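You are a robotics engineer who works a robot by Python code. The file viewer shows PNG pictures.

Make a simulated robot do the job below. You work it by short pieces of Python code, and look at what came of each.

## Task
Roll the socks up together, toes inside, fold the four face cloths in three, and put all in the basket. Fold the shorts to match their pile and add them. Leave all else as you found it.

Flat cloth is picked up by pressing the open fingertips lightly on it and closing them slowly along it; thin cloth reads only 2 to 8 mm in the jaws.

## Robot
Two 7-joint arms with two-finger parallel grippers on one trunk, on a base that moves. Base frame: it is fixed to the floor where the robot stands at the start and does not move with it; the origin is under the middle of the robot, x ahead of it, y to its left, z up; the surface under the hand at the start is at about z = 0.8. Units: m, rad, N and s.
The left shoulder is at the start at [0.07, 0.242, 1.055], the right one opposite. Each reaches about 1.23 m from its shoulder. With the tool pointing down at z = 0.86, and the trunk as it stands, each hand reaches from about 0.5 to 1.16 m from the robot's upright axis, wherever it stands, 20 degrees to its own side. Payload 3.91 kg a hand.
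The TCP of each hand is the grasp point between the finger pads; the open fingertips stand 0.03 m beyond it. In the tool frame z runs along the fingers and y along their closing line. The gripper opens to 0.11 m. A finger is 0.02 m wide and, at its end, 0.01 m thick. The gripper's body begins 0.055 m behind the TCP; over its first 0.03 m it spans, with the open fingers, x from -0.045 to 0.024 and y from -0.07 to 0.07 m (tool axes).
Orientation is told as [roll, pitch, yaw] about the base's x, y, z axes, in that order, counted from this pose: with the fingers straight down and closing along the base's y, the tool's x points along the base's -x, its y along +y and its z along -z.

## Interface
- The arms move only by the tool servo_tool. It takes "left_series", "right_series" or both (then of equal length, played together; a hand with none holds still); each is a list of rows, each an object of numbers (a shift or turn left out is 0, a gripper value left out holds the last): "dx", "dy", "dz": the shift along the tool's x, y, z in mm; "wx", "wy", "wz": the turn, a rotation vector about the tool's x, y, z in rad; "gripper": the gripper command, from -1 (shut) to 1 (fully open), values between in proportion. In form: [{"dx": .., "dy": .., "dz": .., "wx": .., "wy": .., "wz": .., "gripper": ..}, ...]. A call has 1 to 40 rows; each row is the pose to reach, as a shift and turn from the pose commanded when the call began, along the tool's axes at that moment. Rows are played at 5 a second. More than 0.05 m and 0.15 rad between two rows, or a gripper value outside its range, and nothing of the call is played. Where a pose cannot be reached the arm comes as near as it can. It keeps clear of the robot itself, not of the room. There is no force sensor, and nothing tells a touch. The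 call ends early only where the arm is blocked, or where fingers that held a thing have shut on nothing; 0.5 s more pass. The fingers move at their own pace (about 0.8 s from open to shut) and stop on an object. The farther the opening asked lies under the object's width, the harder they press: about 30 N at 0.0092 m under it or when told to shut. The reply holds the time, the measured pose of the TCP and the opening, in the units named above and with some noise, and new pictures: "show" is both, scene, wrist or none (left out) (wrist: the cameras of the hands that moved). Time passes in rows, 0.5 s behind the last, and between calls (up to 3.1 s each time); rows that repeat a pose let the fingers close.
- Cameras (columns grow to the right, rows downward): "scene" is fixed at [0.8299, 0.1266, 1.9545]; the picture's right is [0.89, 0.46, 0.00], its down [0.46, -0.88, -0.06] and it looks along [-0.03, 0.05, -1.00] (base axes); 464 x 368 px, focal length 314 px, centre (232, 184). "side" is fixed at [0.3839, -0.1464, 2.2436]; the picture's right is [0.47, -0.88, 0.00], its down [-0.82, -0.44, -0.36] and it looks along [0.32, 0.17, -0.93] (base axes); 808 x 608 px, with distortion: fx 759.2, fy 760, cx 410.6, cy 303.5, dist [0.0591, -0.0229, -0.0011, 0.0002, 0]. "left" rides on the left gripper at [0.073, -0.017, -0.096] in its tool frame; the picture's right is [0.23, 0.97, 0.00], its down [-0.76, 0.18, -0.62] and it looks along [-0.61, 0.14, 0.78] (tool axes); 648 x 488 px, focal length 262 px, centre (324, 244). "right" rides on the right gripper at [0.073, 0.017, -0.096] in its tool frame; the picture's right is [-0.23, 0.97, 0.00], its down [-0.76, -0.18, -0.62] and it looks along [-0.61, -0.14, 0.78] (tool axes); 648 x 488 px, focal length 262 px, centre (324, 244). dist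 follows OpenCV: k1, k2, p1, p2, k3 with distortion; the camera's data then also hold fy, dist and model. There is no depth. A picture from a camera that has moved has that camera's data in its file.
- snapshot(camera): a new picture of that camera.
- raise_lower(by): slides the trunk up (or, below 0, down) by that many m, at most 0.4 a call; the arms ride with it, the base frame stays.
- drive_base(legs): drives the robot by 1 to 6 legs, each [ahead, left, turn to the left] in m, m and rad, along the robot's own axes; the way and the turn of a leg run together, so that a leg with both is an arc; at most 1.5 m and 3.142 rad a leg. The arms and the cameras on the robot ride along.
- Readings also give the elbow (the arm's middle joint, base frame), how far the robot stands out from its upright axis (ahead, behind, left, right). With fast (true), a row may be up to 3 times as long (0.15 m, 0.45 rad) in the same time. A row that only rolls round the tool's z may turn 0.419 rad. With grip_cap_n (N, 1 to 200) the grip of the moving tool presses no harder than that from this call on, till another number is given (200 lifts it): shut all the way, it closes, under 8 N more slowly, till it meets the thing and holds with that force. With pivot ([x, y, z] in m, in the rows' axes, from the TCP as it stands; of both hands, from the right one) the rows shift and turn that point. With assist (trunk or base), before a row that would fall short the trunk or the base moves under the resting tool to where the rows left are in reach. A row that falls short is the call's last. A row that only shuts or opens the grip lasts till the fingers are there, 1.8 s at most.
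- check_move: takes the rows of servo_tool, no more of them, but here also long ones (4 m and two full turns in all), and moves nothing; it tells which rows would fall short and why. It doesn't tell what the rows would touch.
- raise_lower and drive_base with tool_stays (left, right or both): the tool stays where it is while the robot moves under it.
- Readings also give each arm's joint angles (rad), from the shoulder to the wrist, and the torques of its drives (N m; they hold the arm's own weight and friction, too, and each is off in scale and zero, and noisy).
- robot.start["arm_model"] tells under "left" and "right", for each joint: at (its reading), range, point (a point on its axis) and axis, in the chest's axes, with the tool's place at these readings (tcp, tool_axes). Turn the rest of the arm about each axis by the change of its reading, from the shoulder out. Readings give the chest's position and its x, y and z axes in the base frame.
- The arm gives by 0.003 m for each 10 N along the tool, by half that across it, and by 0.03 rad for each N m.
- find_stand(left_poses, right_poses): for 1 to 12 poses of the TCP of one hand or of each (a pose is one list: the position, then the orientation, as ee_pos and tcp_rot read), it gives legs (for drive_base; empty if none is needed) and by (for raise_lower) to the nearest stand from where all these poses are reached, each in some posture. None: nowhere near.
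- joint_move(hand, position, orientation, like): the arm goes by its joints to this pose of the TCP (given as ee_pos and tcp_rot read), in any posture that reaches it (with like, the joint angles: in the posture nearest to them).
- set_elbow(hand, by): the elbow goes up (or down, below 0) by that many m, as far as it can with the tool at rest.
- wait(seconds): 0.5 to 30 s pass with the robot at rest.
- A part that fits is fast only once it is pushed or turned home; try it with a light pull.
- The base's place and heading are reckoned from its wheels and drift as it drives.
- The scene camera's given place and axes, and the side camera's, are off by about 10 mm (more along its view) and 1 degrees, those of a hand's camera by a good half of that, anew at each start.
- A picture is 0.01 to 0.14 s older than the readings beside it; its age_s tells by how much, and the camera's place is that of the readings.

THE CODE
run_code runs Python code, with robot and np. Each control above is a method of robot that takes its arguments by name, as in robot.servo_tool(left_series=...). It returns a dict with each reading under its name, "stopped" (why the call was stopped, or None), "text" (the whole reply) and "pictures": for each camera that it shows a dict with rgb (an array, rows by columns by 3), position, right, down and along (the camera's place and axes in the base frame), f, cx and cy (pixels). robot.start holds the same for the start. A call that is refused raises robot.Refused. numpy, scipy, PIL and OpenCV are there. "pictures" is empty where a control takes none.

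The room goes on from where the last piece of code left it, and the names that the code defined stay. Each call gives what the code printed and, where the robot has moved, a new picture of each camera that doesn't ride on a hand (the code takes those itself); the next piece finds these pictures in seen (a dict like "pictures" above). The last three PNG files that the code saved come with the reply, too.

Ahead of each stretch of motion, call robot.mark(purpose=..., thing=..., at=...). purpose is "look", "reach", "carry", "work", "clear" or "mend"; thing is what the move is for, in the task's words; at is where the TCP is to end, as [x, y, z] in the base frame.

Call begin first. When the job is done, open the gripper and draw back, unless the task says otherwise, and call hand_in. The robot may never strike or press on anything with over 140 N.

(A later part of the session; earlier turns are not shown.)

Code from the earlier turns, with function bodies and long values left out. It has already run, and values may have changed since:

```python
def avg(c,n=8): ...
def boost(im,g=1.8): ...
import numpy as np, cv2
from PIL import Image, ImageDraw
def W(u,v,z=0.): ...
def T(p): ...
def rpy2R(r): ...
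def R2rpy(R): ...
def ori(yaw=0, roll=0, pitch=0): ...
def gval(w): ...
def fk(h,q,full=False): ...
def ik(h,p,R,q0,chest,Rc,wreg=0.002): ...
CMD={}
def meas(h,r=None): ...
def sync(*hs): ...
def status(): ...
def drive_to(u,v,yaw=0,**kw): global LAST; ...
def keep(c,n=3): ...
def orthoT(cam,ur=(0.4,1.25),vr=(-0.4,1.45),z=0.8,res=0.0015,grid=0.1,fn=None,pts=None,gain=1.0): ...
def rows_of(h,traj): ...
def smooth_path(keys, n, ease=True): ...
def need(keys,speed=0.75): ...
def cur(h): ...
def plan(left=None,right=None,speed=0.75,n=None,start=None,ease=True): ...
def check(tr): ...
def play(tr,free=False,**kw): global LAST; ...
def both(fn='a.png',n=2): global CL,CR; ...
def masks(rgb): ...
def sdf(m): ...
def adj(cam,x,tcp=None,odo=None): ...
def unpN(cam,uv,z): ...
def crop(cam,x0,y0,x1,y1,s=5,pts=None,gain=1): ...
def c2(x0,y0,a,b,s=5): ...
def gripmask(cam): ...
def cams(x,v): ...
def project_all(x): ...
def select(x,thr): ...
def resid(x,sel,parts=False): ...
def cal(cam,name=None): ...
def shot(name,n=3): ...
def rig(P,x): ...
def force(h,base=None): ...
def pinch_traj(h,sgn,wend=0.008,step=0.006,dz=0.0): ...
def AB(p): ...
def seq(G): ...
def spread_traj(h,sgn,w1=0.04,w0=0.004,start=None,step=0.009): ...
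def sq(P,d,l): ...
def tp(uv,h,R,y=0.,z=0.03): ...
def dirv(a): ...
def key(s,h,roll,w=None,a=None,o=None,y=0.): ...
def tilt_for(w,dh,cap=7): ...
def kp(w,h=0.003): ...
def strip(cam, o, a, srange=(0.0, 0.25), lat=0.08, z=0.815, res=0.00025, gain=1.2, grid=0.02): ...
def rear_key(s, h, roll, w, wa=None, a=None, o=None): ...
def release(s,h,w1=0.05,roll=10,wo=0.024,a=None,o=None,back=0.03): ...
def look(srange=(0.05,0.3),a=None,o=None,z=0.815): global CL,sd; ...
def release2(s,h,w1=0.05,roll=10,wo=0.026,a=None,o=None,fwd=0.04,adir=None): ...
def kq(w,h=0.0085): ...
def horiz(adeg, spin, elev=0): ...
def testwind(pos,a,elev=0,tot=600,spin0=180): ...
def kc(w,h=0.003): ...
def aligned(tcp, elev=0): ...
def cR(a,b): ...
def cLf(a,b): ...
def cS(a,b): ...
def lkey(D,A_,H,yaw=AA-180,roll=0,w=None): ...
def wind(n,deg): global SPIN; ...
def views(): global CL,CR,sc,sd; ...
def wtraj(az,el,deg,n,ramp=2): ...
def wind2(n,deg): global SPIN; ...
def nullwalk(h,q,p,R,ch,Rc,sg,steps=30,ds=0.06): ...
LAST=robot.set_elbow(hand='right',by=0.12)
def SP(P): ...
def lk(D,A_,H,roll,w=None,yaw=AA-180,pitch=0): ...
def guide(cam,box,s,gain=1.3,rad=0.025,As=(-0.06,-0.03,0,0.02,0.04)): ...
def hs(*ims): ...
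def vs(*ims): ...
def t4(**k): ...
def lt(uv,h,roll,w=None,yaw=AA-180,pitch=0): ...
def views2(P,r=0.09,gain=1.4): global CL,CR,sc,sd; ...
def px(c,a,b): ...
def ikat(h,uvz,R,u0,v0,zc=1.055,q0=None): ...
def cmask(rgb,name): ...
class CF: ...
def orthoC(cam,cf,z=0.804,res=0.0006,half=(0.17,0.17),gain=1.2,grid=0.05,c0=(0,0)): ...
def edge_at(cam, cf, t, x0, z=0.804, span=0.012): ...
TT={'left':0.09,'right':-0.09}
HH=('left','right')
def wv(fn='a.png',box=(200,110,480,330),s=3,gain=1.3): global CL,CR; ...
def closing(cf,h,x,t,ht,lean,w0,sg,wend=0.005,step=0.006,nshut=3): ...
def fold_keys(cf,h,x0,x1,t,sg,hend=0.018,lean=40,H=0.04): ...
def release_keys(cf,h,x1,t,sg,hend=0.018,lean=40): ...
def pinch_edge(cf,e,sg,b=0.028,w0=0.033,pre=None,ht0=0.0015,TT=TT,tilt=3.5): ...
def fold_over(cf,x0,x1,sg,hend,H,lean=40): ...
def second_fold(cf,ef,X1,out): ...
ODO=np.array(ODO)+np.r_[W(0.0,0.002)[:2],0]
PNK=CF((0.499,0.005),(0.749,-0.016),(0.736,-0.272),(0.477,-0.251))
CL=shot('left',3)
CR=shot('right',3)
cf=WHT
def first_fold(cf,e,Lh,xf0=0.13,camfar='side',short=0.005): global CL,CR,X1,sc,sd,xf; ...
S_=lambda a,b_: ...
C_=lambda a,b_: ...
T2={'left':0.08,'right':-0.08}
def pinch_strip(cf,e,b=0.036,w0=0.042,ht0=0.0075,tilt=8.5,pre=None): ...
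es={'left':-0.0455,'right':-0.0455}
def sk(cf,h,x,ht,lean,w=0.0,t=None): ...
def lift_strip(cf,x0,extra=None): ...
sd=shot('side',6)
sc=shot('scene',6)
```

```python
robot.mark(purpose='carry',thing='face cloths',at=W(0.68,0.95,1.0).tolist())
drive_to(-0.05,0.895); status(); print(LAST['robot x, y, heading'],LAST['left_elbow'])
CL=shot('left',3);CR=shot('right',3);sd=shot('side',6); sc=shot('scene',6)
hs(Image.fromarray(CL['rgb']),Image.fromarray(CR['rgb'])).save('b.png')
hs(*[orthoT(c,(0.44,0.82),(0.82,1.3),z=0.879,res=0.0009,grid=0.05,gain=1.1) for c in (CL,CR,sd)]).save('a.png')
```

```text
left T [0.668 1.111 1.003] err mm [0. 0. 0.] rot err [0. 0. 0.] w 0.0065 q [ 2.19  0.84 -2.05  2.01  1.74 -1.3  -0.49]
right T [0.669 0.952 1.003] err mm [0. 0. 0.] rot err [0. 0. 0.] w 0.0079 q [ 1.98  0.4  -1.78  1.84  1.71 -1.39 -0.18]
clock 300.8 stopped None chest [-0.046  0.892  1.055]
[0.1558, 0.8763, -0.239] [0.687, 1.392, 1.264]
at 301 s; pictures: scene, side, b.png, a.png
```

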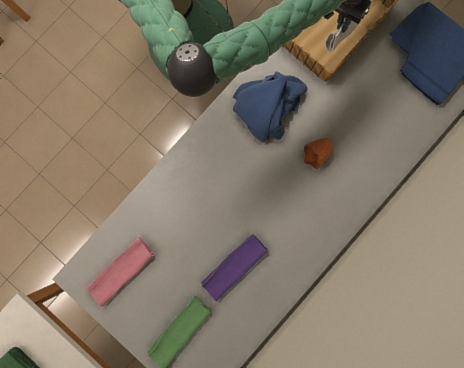

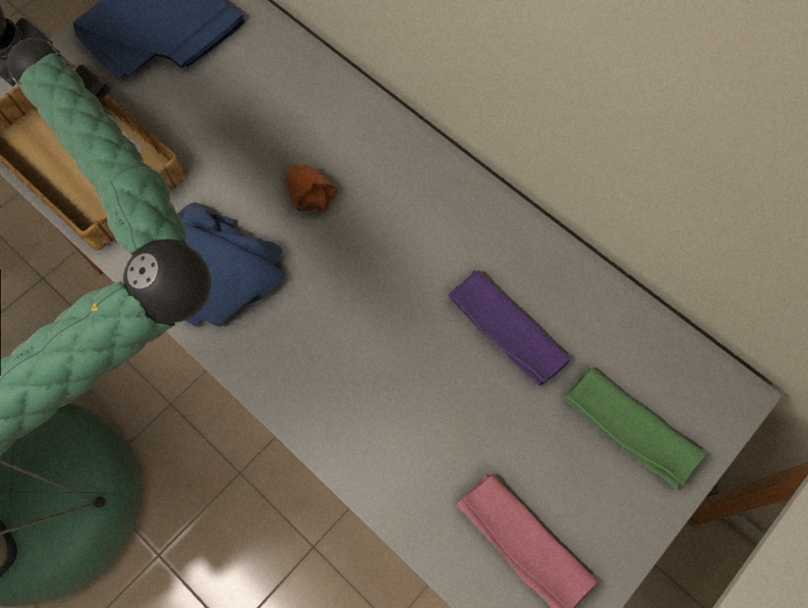

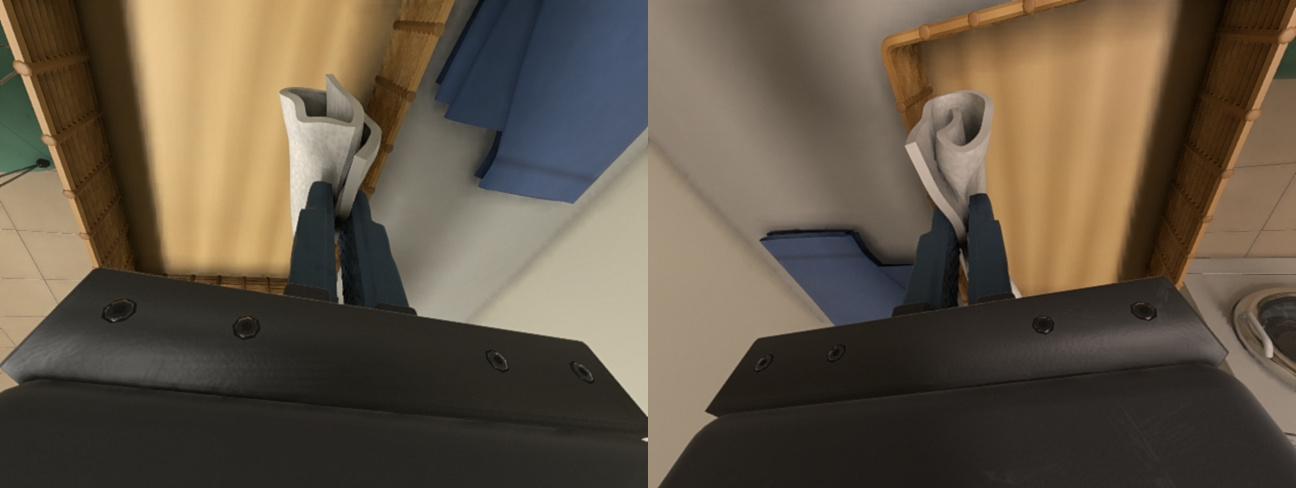

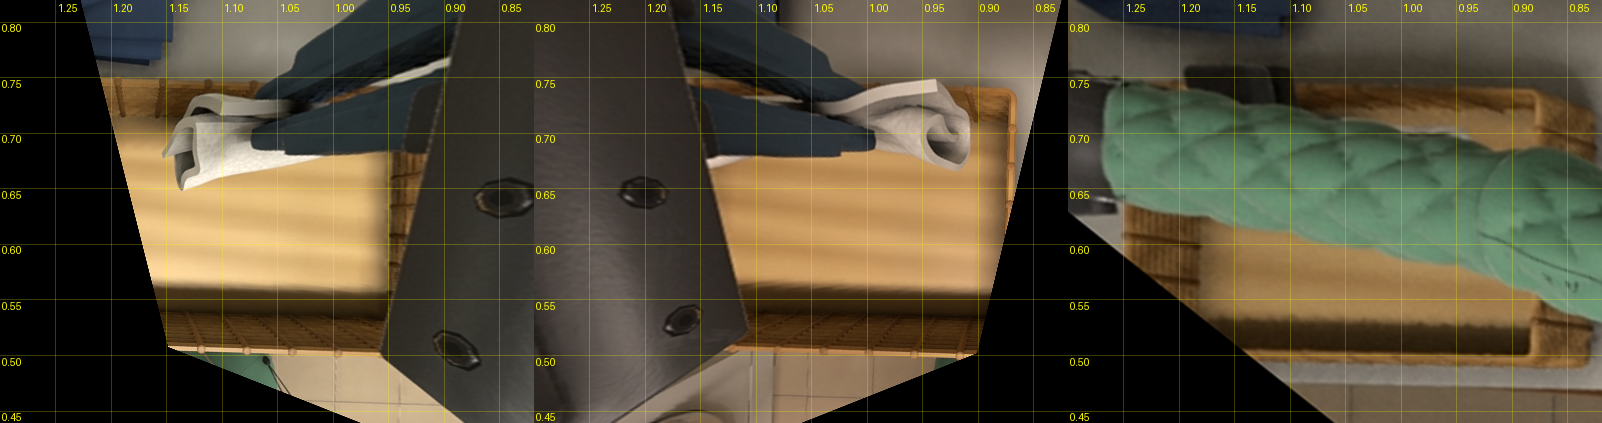

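```python
ODO=np.array(ODO)+np.r_[W(-0.004,0.012)[:2],0]
def mkB(uc,vc,ang=1.0):
    d=dirv(ang)[:2]; n=np.array([-d[1],d[0]]); c=np.array([uc,vc])
    return CF(c-d*0.1+n*0.1,c+d*0.1+n*0.1,c+d*0.1-n*0.1,c-d*0.1-n*0.1)
BK=mkB(0.622,1.020)   # x=0: basket's middle line, t=0: middle of the cloth stacks
def lay_strip(B,xp,h0,lean=-30,lean_end=None,travel=0.042):
    le=lean if lean_end is None else lean_end
    ks={h:[sk(B,h,xp+travel,h0+0.095,lean*0.8),sk(B,h,xp+travel,h0+0.056,lean),sk(B,h,xp+travel*0.55,h0+0.032,(lean+le)/2),sk(B,h,xp,h0+0.015,le)] for h in HH}
    tr=plan(left=ks['left'],right=ks['right'],n=14)
    robot.mark(purpose='carry',thing='face cloths',at=tr['right'][-1][0].tolist())
    return play(tr)
lay_strip(BK,0.046,0.006); status(); wv(box=(140,40,520,320),s=2,gain=1.2)
```

```text
left T [0.648 1.099 0.847] err mm [ 0.2 -1.   2.1] rot err [-0.003 -0.003 -0.004] w 0.0064 q [ 2.02  0.87 -2.18  2.22  1.07 -1.09 -0.07]
right T [0.65  0.94  0.846] err mm [-0.1 -0.4  0.9] rot err [ 0.005 -0.001  0.002] w 0.0079 q [ 1.87  0.4  -1.97  2.05  1.13 -1.24  0.18]
clock 304.0 stopped None chest [-0.047  0.892  1.055]
at 304 s; pictures: scene, side, a.png
```

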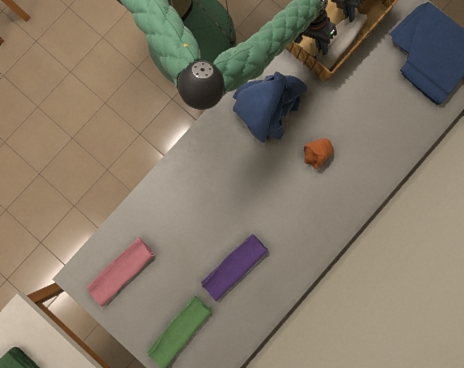

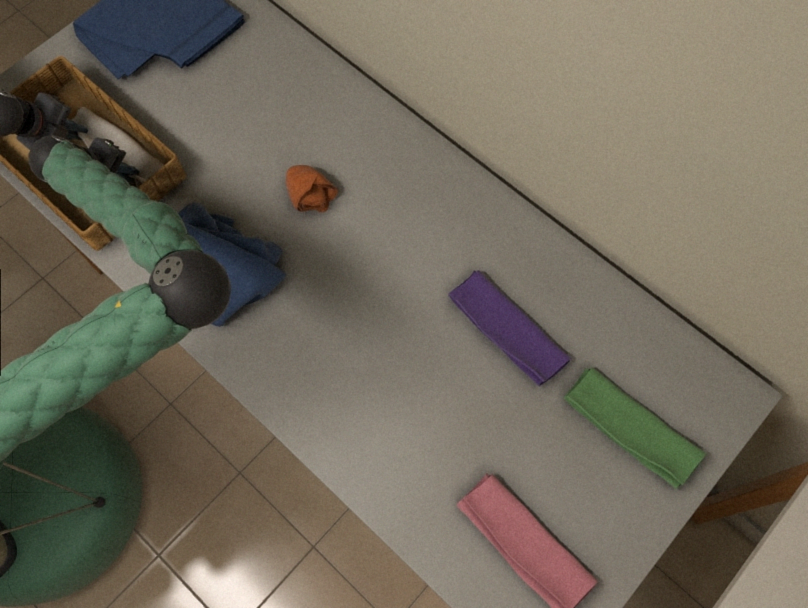

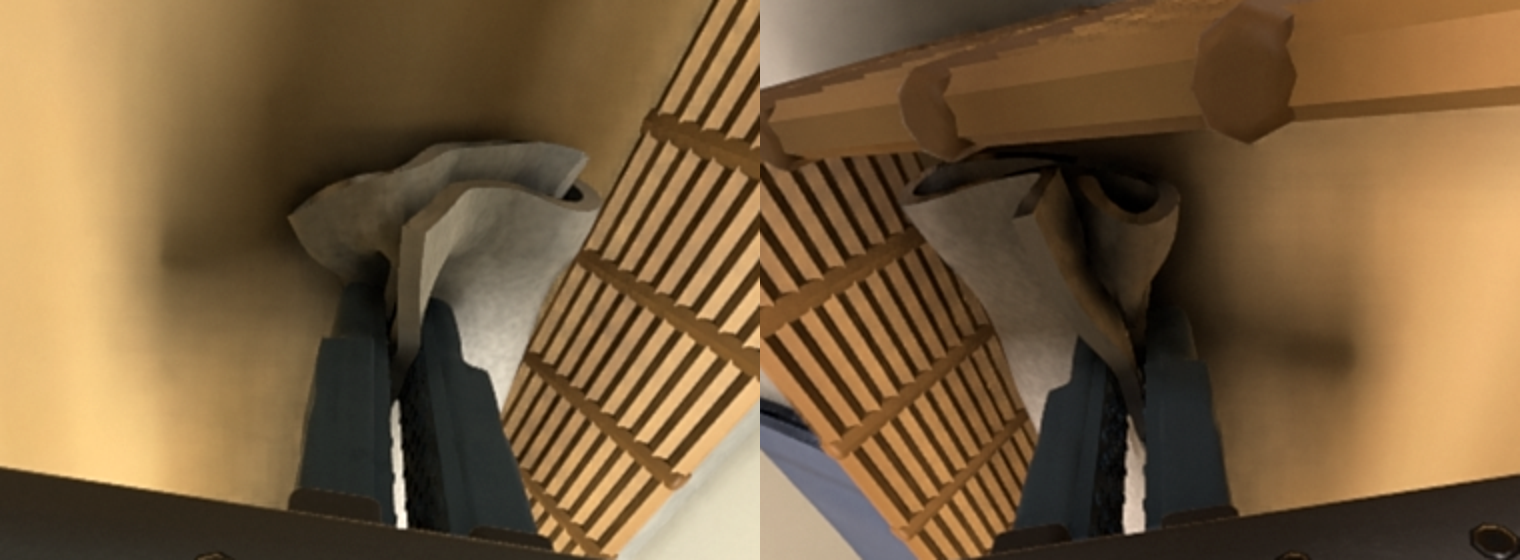

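```python
def release_strip(B,xp,h0,lean=-30,back=0.022,top=0.16,out=None):
    f=lean/-30
    tr={h:[sk(B,h,xp,h0+0.019,-25*f,0.015),sk(B,h,xp,h0+0.023,-18*f,0.027),sk(B,h,xp-0.002,h0+0.026,-12*f,0.04),sk(B,h,xp-back*0.6,h0+0.029,-9*f,0.042),sk(B,h,xp-back,h0+0.04,-8*f,0.042)] for h in HH}
    ks={h:[sk(B,h,xp-back,0.11,-8.5,0.042)]+([sk(B,h,xp-back-0.01,top,-8.5,0.042)] if out is None else out[h]) for h in HH}
    tr=plan(left=ks['left'],right=ks['right'],start=tr,speed=0.7)
    robot.mark(purpose='clear',thing='face cloths',at=tr['right'][-1][0].tolist())
    return play(tr)
release_strip(BK,0.046,0.006,top=0.14); status(); wv(box=(140,0,520,320),s=2,gain=1.1)
hs(orthoC(CL,BK,z=0.82,gain=1.1,half=(0.14,0.2),res=0.0005),orthoC(CR,BK,z=0.82,gain=1.1,half=(0.14,0.2),res=0.0005)).save('b.png')
```

```text
left T [0.609 1.099 0.966] err mm [ 0.  -0.8 -0.3] rot err [-0.003  0.001 -0.005] w 0.0404 q [ 2.18  0.87 -2.08  2.13  1.74 -1.29 -0.39]
right T [0.611 0.939 0.967] err mm [-0.9 -0.5  0.2] rot err [ 0.002 -0.     0.002] w 0.0403 q [ 1.96  0.44 -1.8   1.97  1.72 -1.37 -0.1 ]
clock 306.8 stopped None chest [-0.047  0.892  1.055]
at 307 s; pictures: scene, side, a.png, b.png
```

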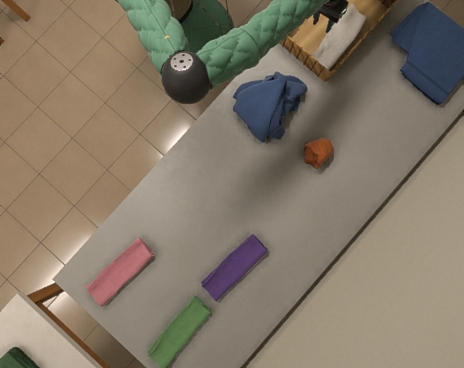

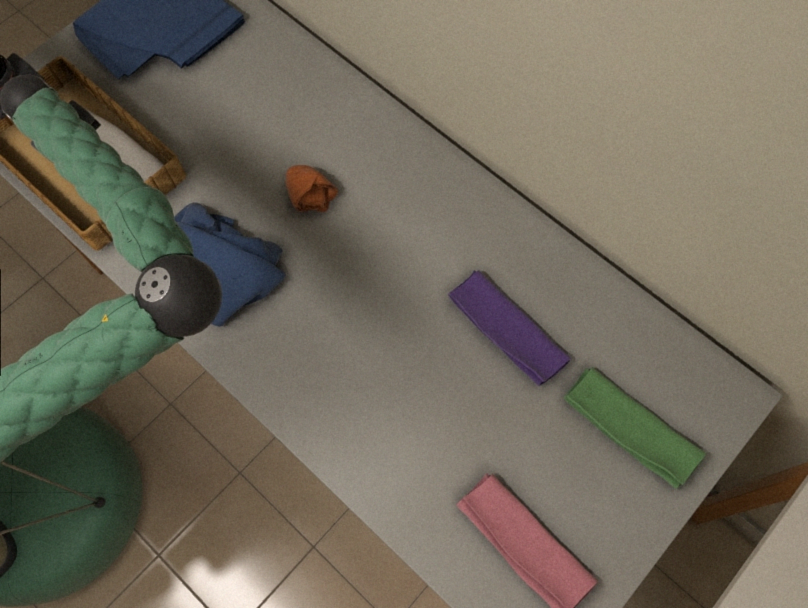

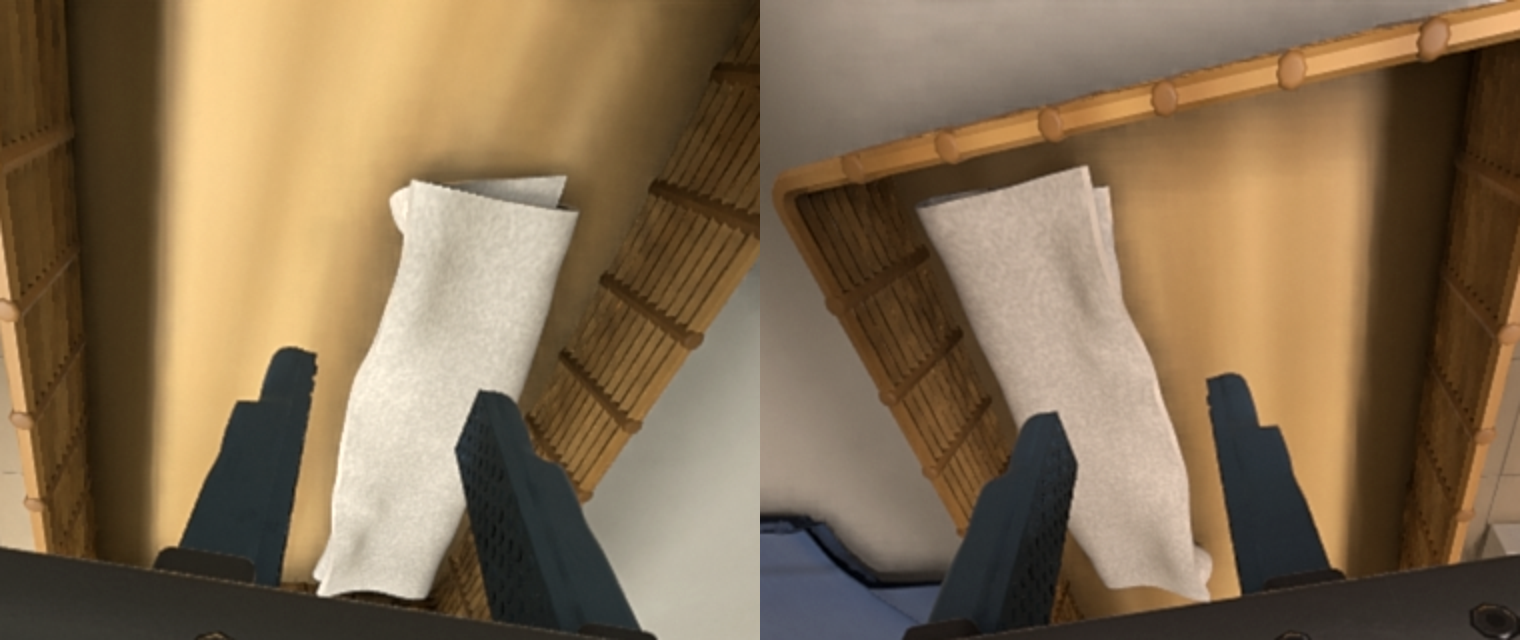

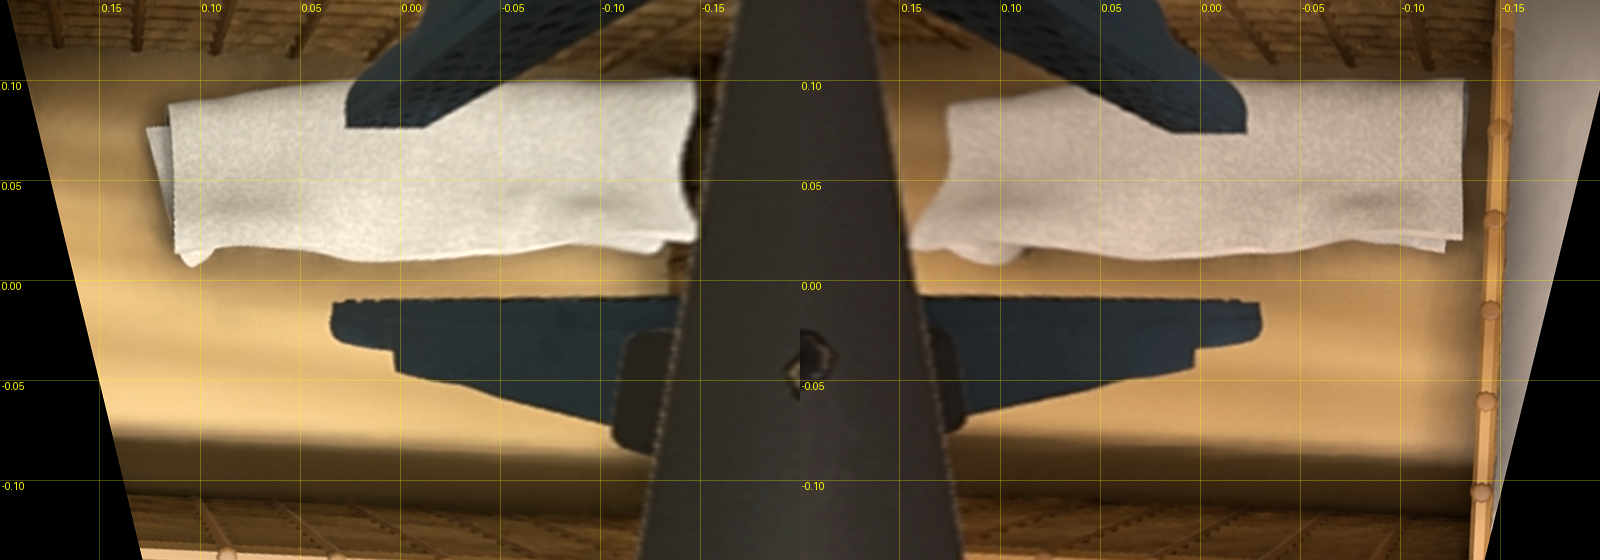

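```python
CL=shot('left',6);CR=shot('right',6)
vs(hs(crop(CL,315,75,445,185,6,gain=1.0),crop(CR,195,70,325,180,6,gain=1.1)),hs(crop(CL,275,225,405,310,6,gain=1.0),crop(CR,260,225,390,310,6,gain=1.1))).save('a.png')
```

```text
at 307 s; pictures: a.png
```

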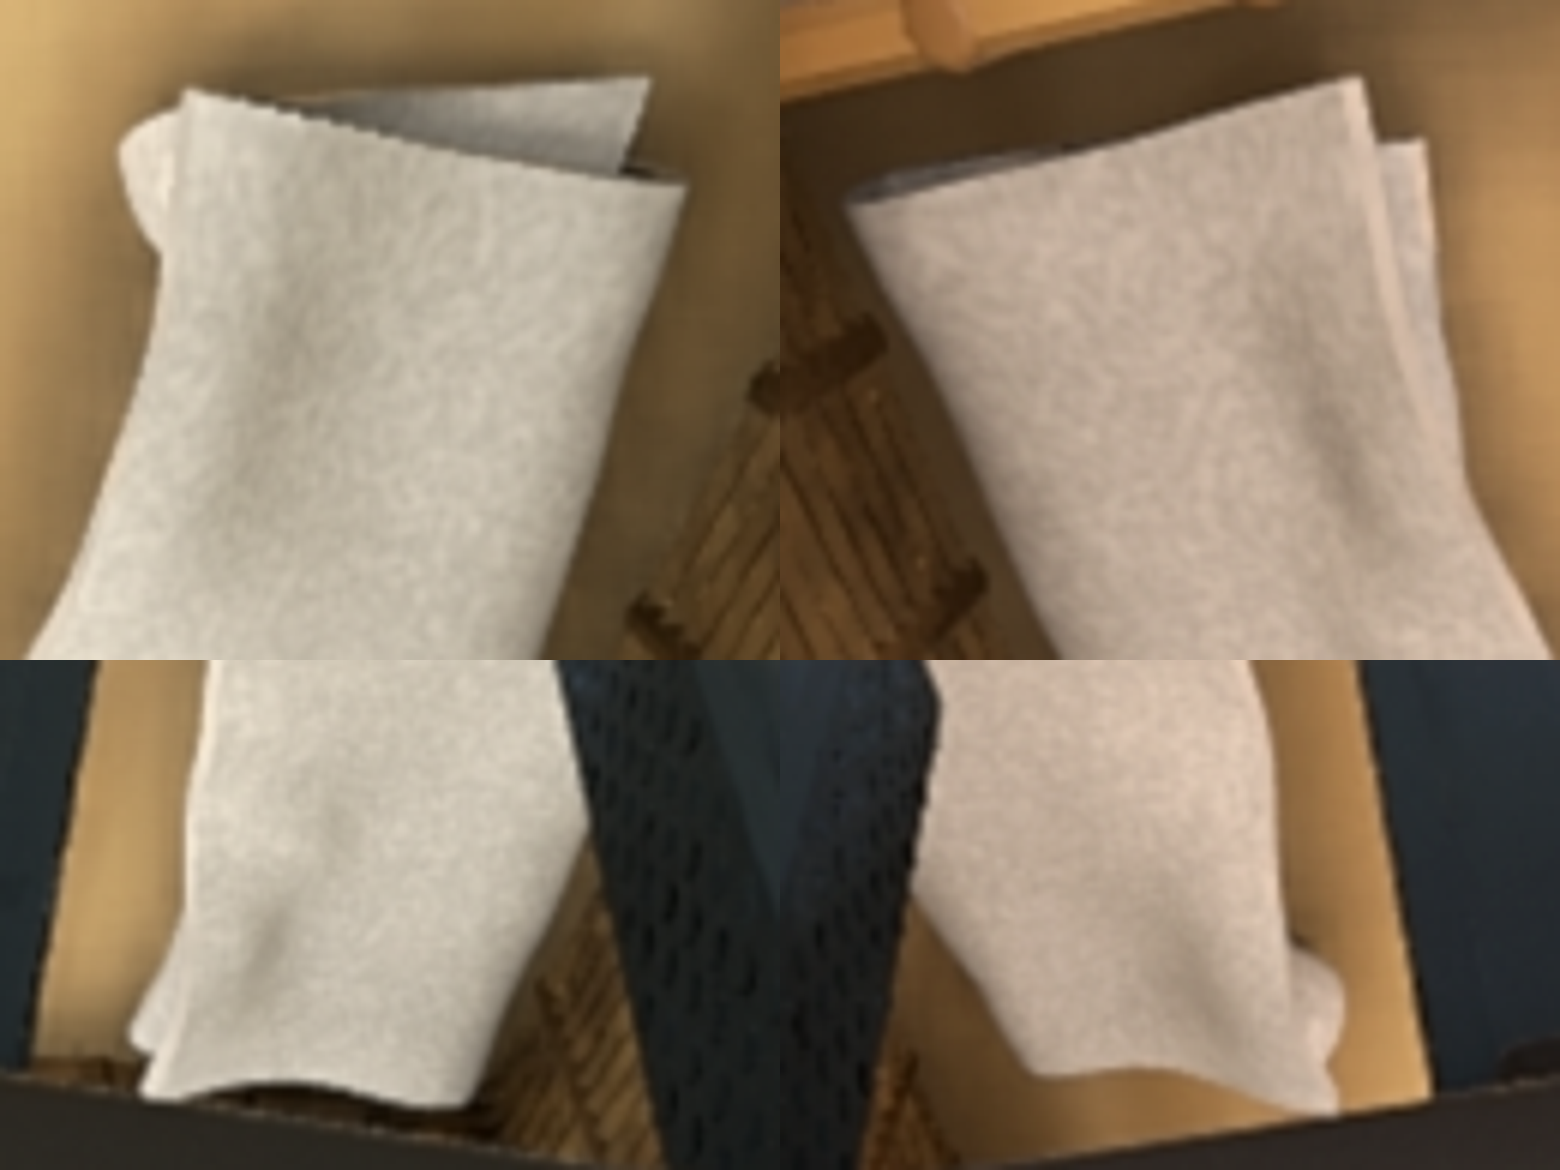

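```python
robot.mark(purpose='reach',thing='face cloths',at=W(0.59,-0.215,0.967).tolist())
drive_to(-0.07,-0.255); status(); print(LAST['robot x, y, heading'],LAST['right_elbow'])
CL=shot('left',3);CR=shot('right',3);sd=shot('side',6); sc=shot('scene',6)
cf=PNK
hs(*[orthoC(c,cf,z=0.81,gain=1.1,half=(0.12,0.17)) for c in (CL,CR,sc)]).save('a.png')
```

```text
left T [ 0.601 -0.026  0.966] err mm [0. 0. 0.] rot err [0. 0. 0.] w 0.0404 q [ 2.18  0.87 -2.08  2.13  1.74 -1.29 -0.4 ]
right T [ 0.601 -0.186  0.967] err mm [0. 0. 0.] rot err [0. 0. 0.] w 0.0403 q [ 1.96  0.44 -1.8   1.97  1.72 -1.37 -0.1 ]
clock 312.7 stopped None chest [-0.056 -0.231  1.055]
[-0.1212, -0.2119, -0.243] [0.298, -0.768, 1.24]
at 313 s; pictures: scene, side, a.png
```

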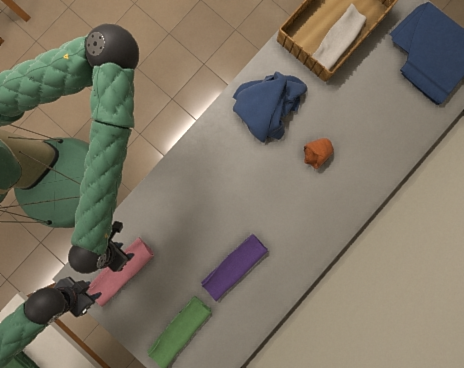

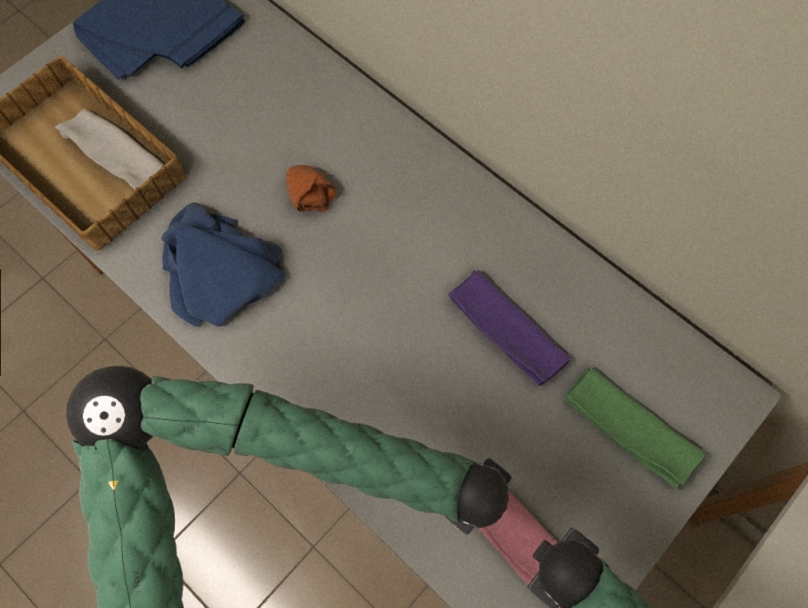

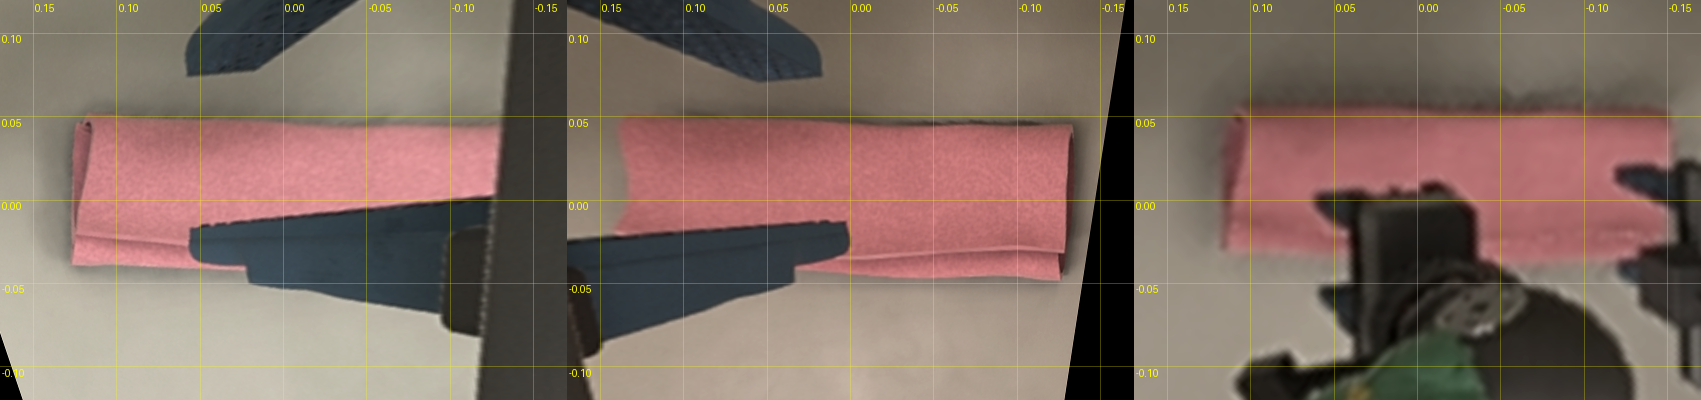

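```python
ODO=np.array(ODO)+np.r_[W(0.007,-0.014)[:2],0]
def pinch_strip(cf,e,b=0.035,w0=0.041,ht0=0.008,pre=None,dh=0.0085,cap=22,t0=0.0):
    tl=lambda w: min(cap,np.degrees(np.arcsin(dh/(w+0.007))))
    ks={h:(pre[h] if pre else [])+[cf.key(h,e[h]+b,T2[h]+t0,0.045,-tl(w0),w0,1),cf.key(h,e[h]+b,T2[h]+t0,0.011+ht0,-tl(w0),w0,1)] for h in HH}
    n=max(need([cur(h)]+ks[h],0.7) for h in HH)
    tr=plan(left=ks['left'],right=ks['right'],n=max(n,3))
    ws=list(np.arange(w0-0.004,0.011,-0.005))+[0,0,0]
    for h in HH:
        tr[h]+=[cf.key(h,e[h]+b,T2[h]+t0,ht0+d_,-tl(w0),w0,1) for d_ in (0.0035,0,0)]
        tr[h]+=[cf.key(h,e[h]+b,T2[h]+t0,ht0,-tl(max(w,0.009)+0.002),w,1,wref=max(w,0.009)) for w in ws]
    robot.mark(purpose='reach',thing='face cloths',at=tr['right'][-1][0].tolist())
    ok=play(tr); ws=[LAST[h+'_gripper_width'] for h in HH]
    print('pinch',ws,[round((meas(h)[0]-CMD[h][0])[2]*1000,1) for h in HH],[LAST[h+'_elbow'][2] for h in HH])
    return ok and min(ws)>0.005
es={'left':-0.040,'right':-0.045}
pinch_strip(cf,es); wv(box=(180,70,480,320),gain=1.1)
```

```text
pinch [0.0074, 0.0101] [np.float64(3.0), np.float64(1.3)] [1.204, 1.192]
at 316 s; pictures: scene, side, a.png
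```

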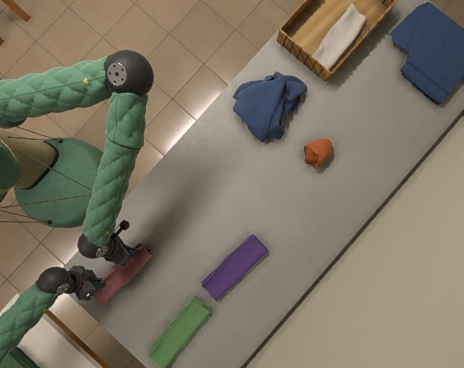

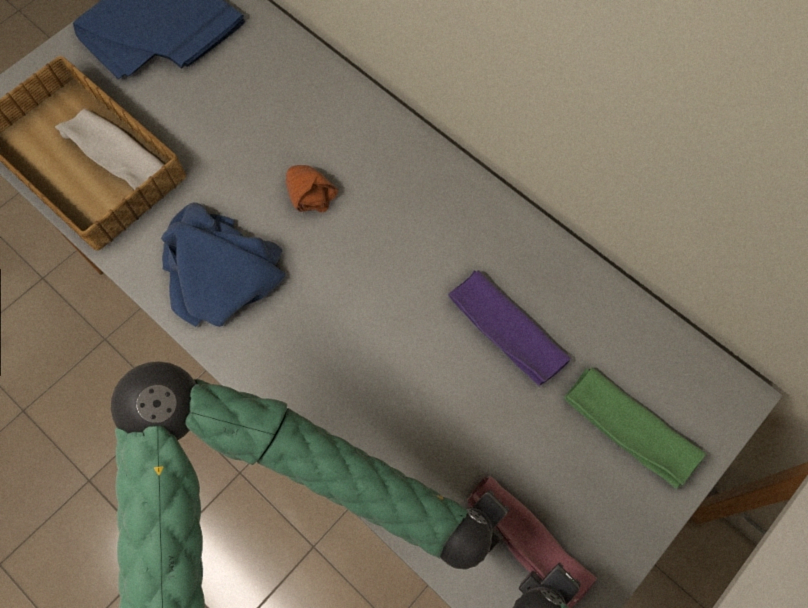

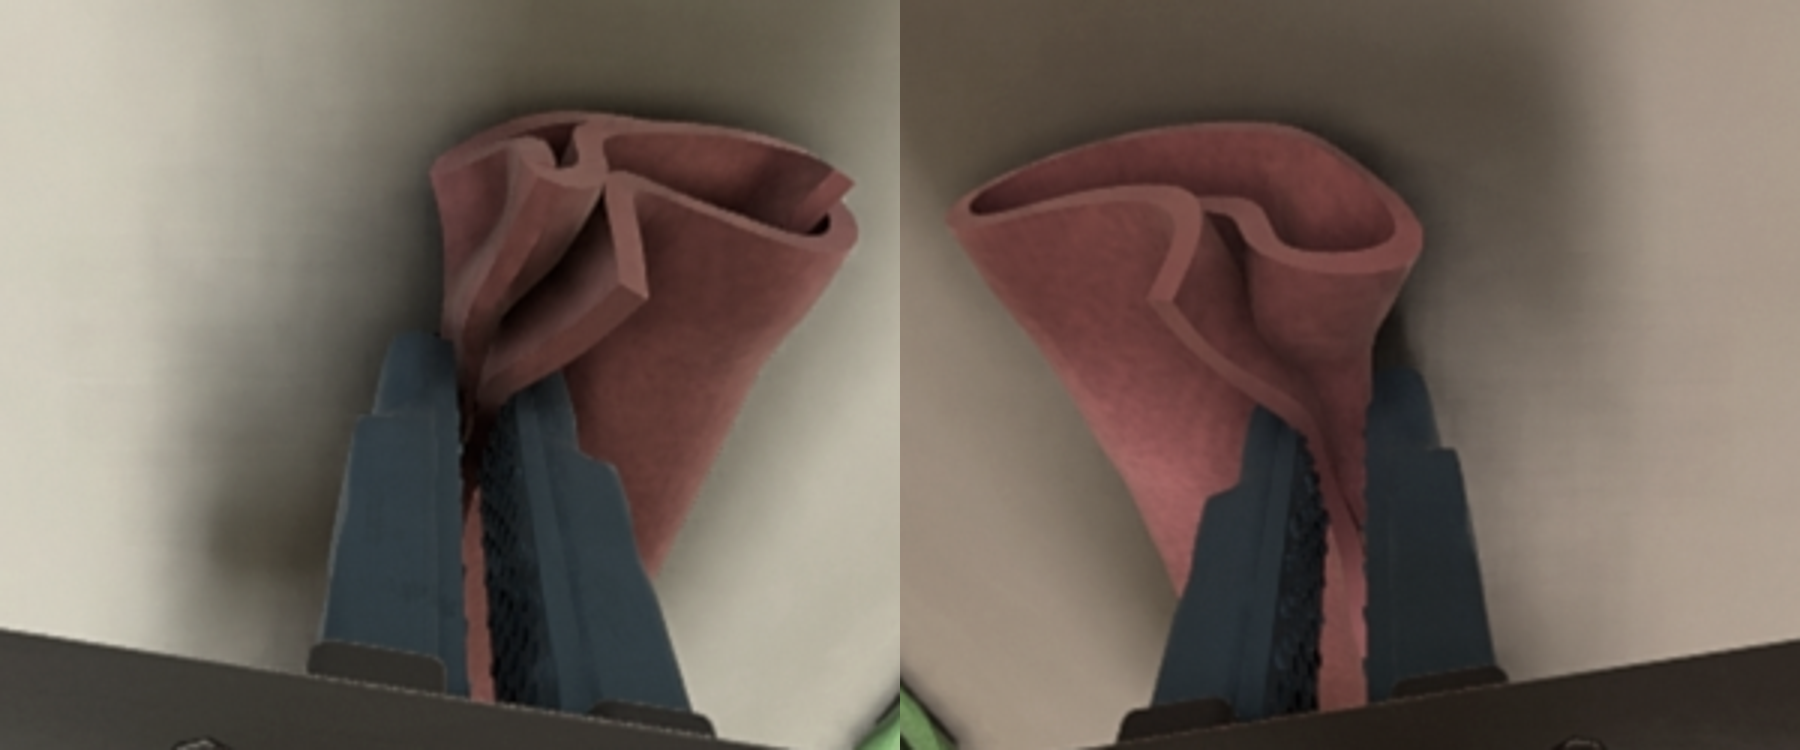

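```python
ex={h:[(W(0.585,-0.135+0.02+T2[h],1.0),BK.R(h,-14),0.0)] for h in HH}
x0={h:es[h]+0.035 for h in HH}
print([np.linalg.norm(cur('left')[0]-cur('right')[0])])
ks={h:[sk(cf,h,x0[h]+0.01,0.035,-20),sk(cf,h,x0[h]+0.015,0.09,-17)]+ex[h] for h in HH}
tr=plan(left=ks['left'],right=ks['right'],speed=0.55)
robot.mark(purpose='carry',thing='face cloths',at=W(0.6,0.94,1.0).tolist())
if play(tr):
    status()
    drive_to(-0.06,0.895); status(); print(LAST['robot x, y, heading'],LAST['left_elbow'])
    CL=shot('left',3);CR=shot('right',3);sd=shot('side',6); sc=shot('scene',6)
    hs(Image.fromarray(CL['rgb']),Image.fromarray(CR['rgb'])).save('b.png')
    hs(*[orthoC(c,BK,z=0.879,half=(0.15,0.2),res=0.0005,gain=1.1) for c in (CL,CR)]).save('a.png')
```

```text
[np.float64(0.16007810593582117)]
left T [ 0.584 -0.035  1.001] err mm [-0.9 -0.4  0.8] rot err [-0.    -0.002 -0.005] w 0.0073 q [ 2.24  0.88 -2.06  2.19  1.69 -1.29 -0.32]
right T [ 0.585 -0.195  1.001] err mm [0.1 0.1 0.6] rot err [ 0.003 -0.    -0.   ] w 0.0092 q [ 2.02  0.47 -1.79  2.04  1.68 -1.37 -0.04]
clock 318.2 stopped None chest [-0.057 -0.231  1.055]
left T [0.581 1.09  1.   ] err mm [0. 0. 0.] rot err [0. 0. 0.] w 0.0073 q [ 2.24  0.87 -2.06  2.19  1.69 -1.29 -0.32]
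right T [0.583 0.93  1.   ] err mm [0. 0. 0.] rot err [0. 0. 0.] w 0.0092 q [ 2.02  0.47 -1.79  2.04  1.67 -1.37 -0.04]
clock 324.8 stopped None chest [-0.059  0.891  1.055]
[0.1465, 0.8798, -0.235] [0.657, 1.41, 1.273]
at 325 s; pictures: scene, side, b.png, a.png
```

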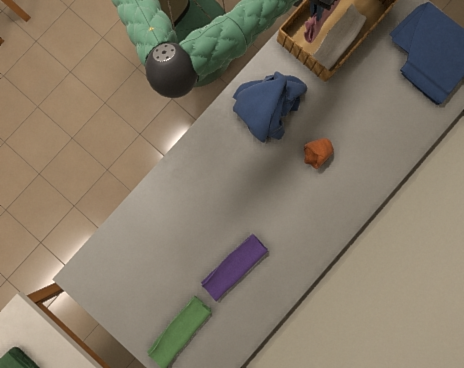

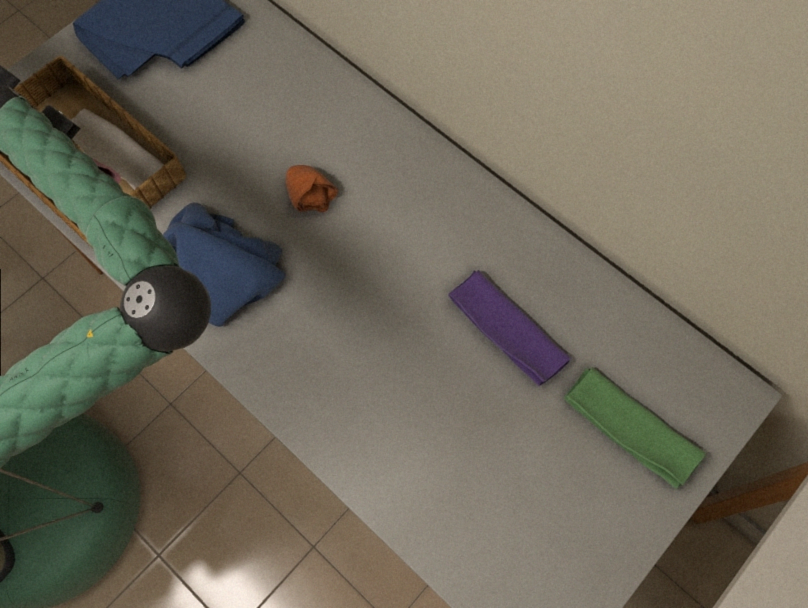

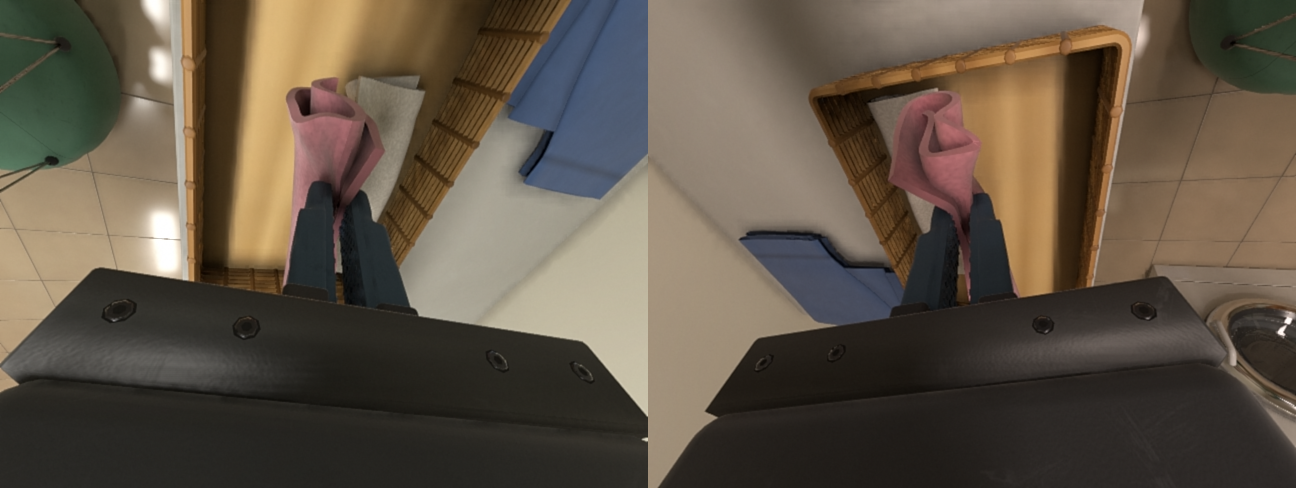

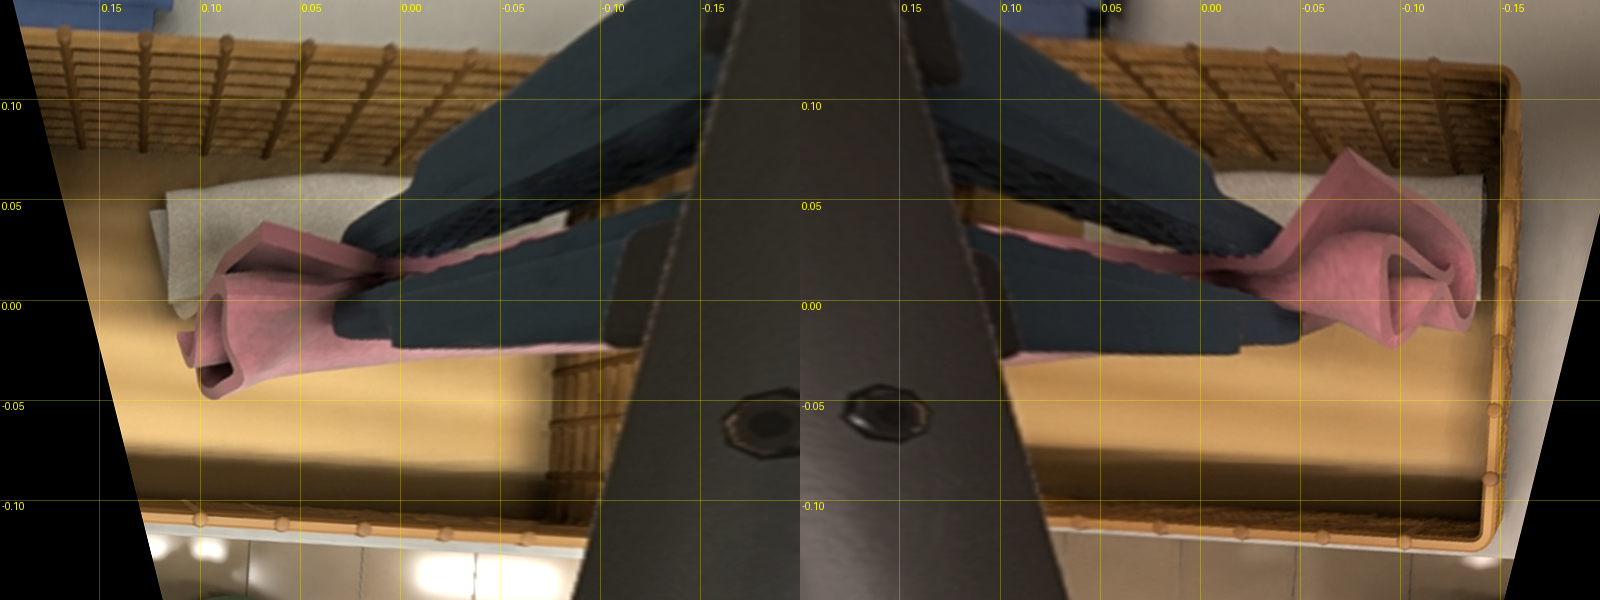

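```python
BK=mkB(*BK.uv(0.004,-0.004),ang=-2.05)
lay_strip(BK,-0.048,0.008,lean=-26,lean_end=-18,travel=0.036); status(); wv(box=(140,40,520,320),s=2,gain=1.3)
```

```text
left T [0.567 1.097 0.851] err mm [-0.  -0.7  1.2] rot err [ 0.002 -0.005  0.002] w 0.0072 q [ 2.07  0.9  -2.19  2.29  1.32 -1.13 -0.19]
right T [0.561 0.938 0.85 ] err mm [-0.5 -0.1  0.1] rot err [-0.001 -0.004  0.003] w 0.0091 q [ 1.89  0.4  -1.93  2.13  1.36 -1.28  0.22]
clock 328.3 stopped None chest [-0.059  0.89   1.055]
at 328 s; pictures: scene, side, a.png
```

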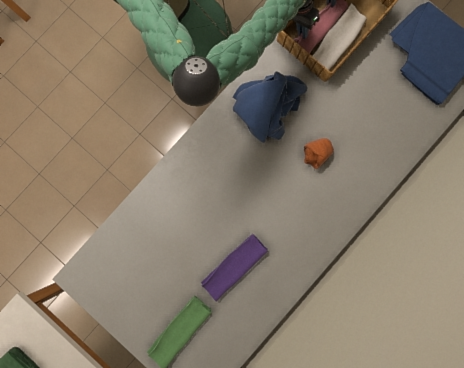

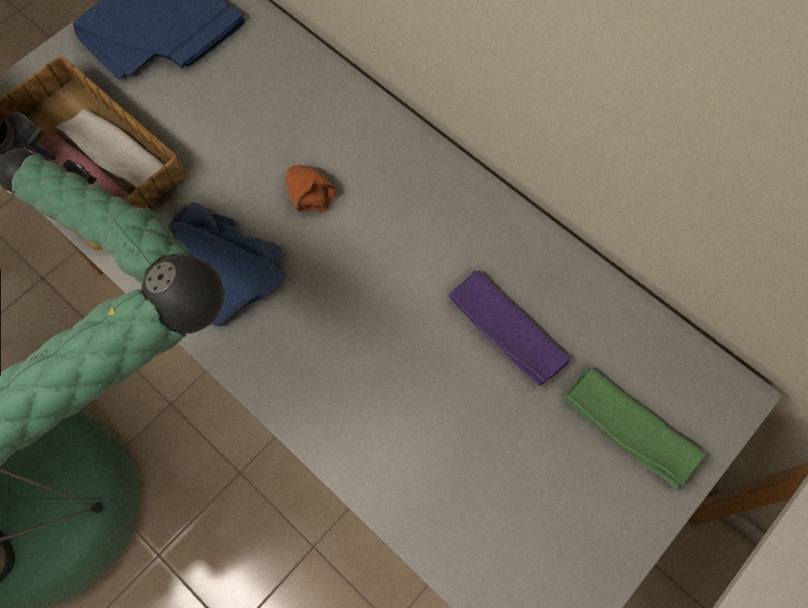

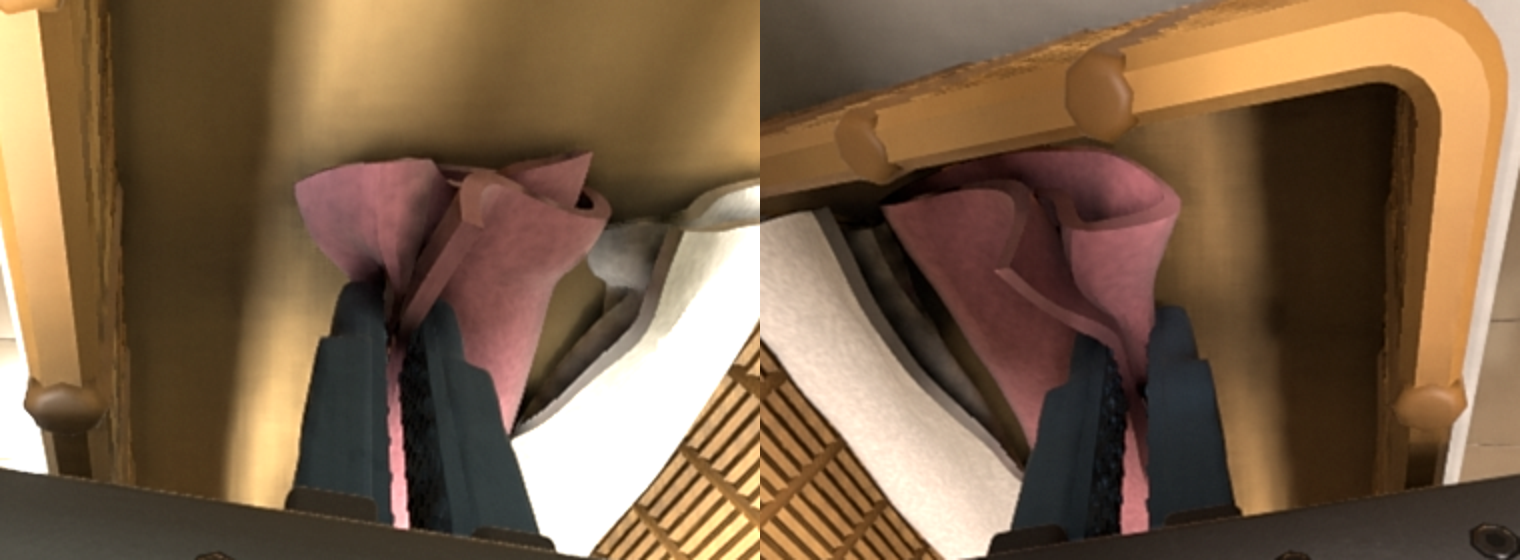

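```python
hs(crop(CL,380,100,560,280,4,gain=1.0),crop(CR,90,100,270,280,4,gain=1.3)).save('c.png')
B=BK;xp=-0.048;h0=0.008
def release_near(B,xp,h0,top=0.14):
    tr={h:[sk(B,h,xp,h0+0.018,-14,0.016),sk(B,h,xp+0.001,h0+0.021,-9,0.026),sk(B,h,xp+0.001,h0+0.024,-4,0.034),sk(B,h,xp-0.007,h0+0.028,-1,0.032),sk(B,h,xp-0.016,h0+0.036,0,0.026),sk(B,h,xp-0.022,h0+0.055,0,0.024)] for h in HH}
    ks={h:[sk(B,h,xp-0.02,0.10,-2,0.026),sk(B,h,xp+0.02,top,-10,0.041)] for h in HH}
    tr=plan(left=ks['left'],right=ks['right'],start=tr,speed=0.7)
    robot.mark(purpose='clear',thing='face cloths',at=tr['right'][-1][0].tolist())
    return play(tr)
release_near(B,xp,h0); status(); wv(box=(140,0,520,320),s=2,gain=1.0)
hs(orthoC(CL,BK,z=0.82,gain=1.0,half=(0.14,0.2),res=0.0005),orthoC(CR,BK,z=0.82,gain=1.0,half=(0.14,0.2),res=0.0005)).save('b.png')
```

```text
left T [0.576 1.098 0.966] err mm [ 0.4 -0.3  0.2] rot err [ 0.002 -0.     0.002] w 0.0413 q [ 2.2   0.89 -2.09  2.19  1.71 -1.28 -0.4 ]
right T [0.571 0.938 0.965] err mm [ 0.8 -0.6 -1.4] rot err [0.    0.001 0.003] w 0.0414 q [ 1.98  0.44 -1.81  2.04  1.7  -1.36  0.02]
clock 331.3 stopped None chest [-0.059  0.89   1.056]
at 331 s; pictures: scene, side, c.png, a.png, b.png
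```

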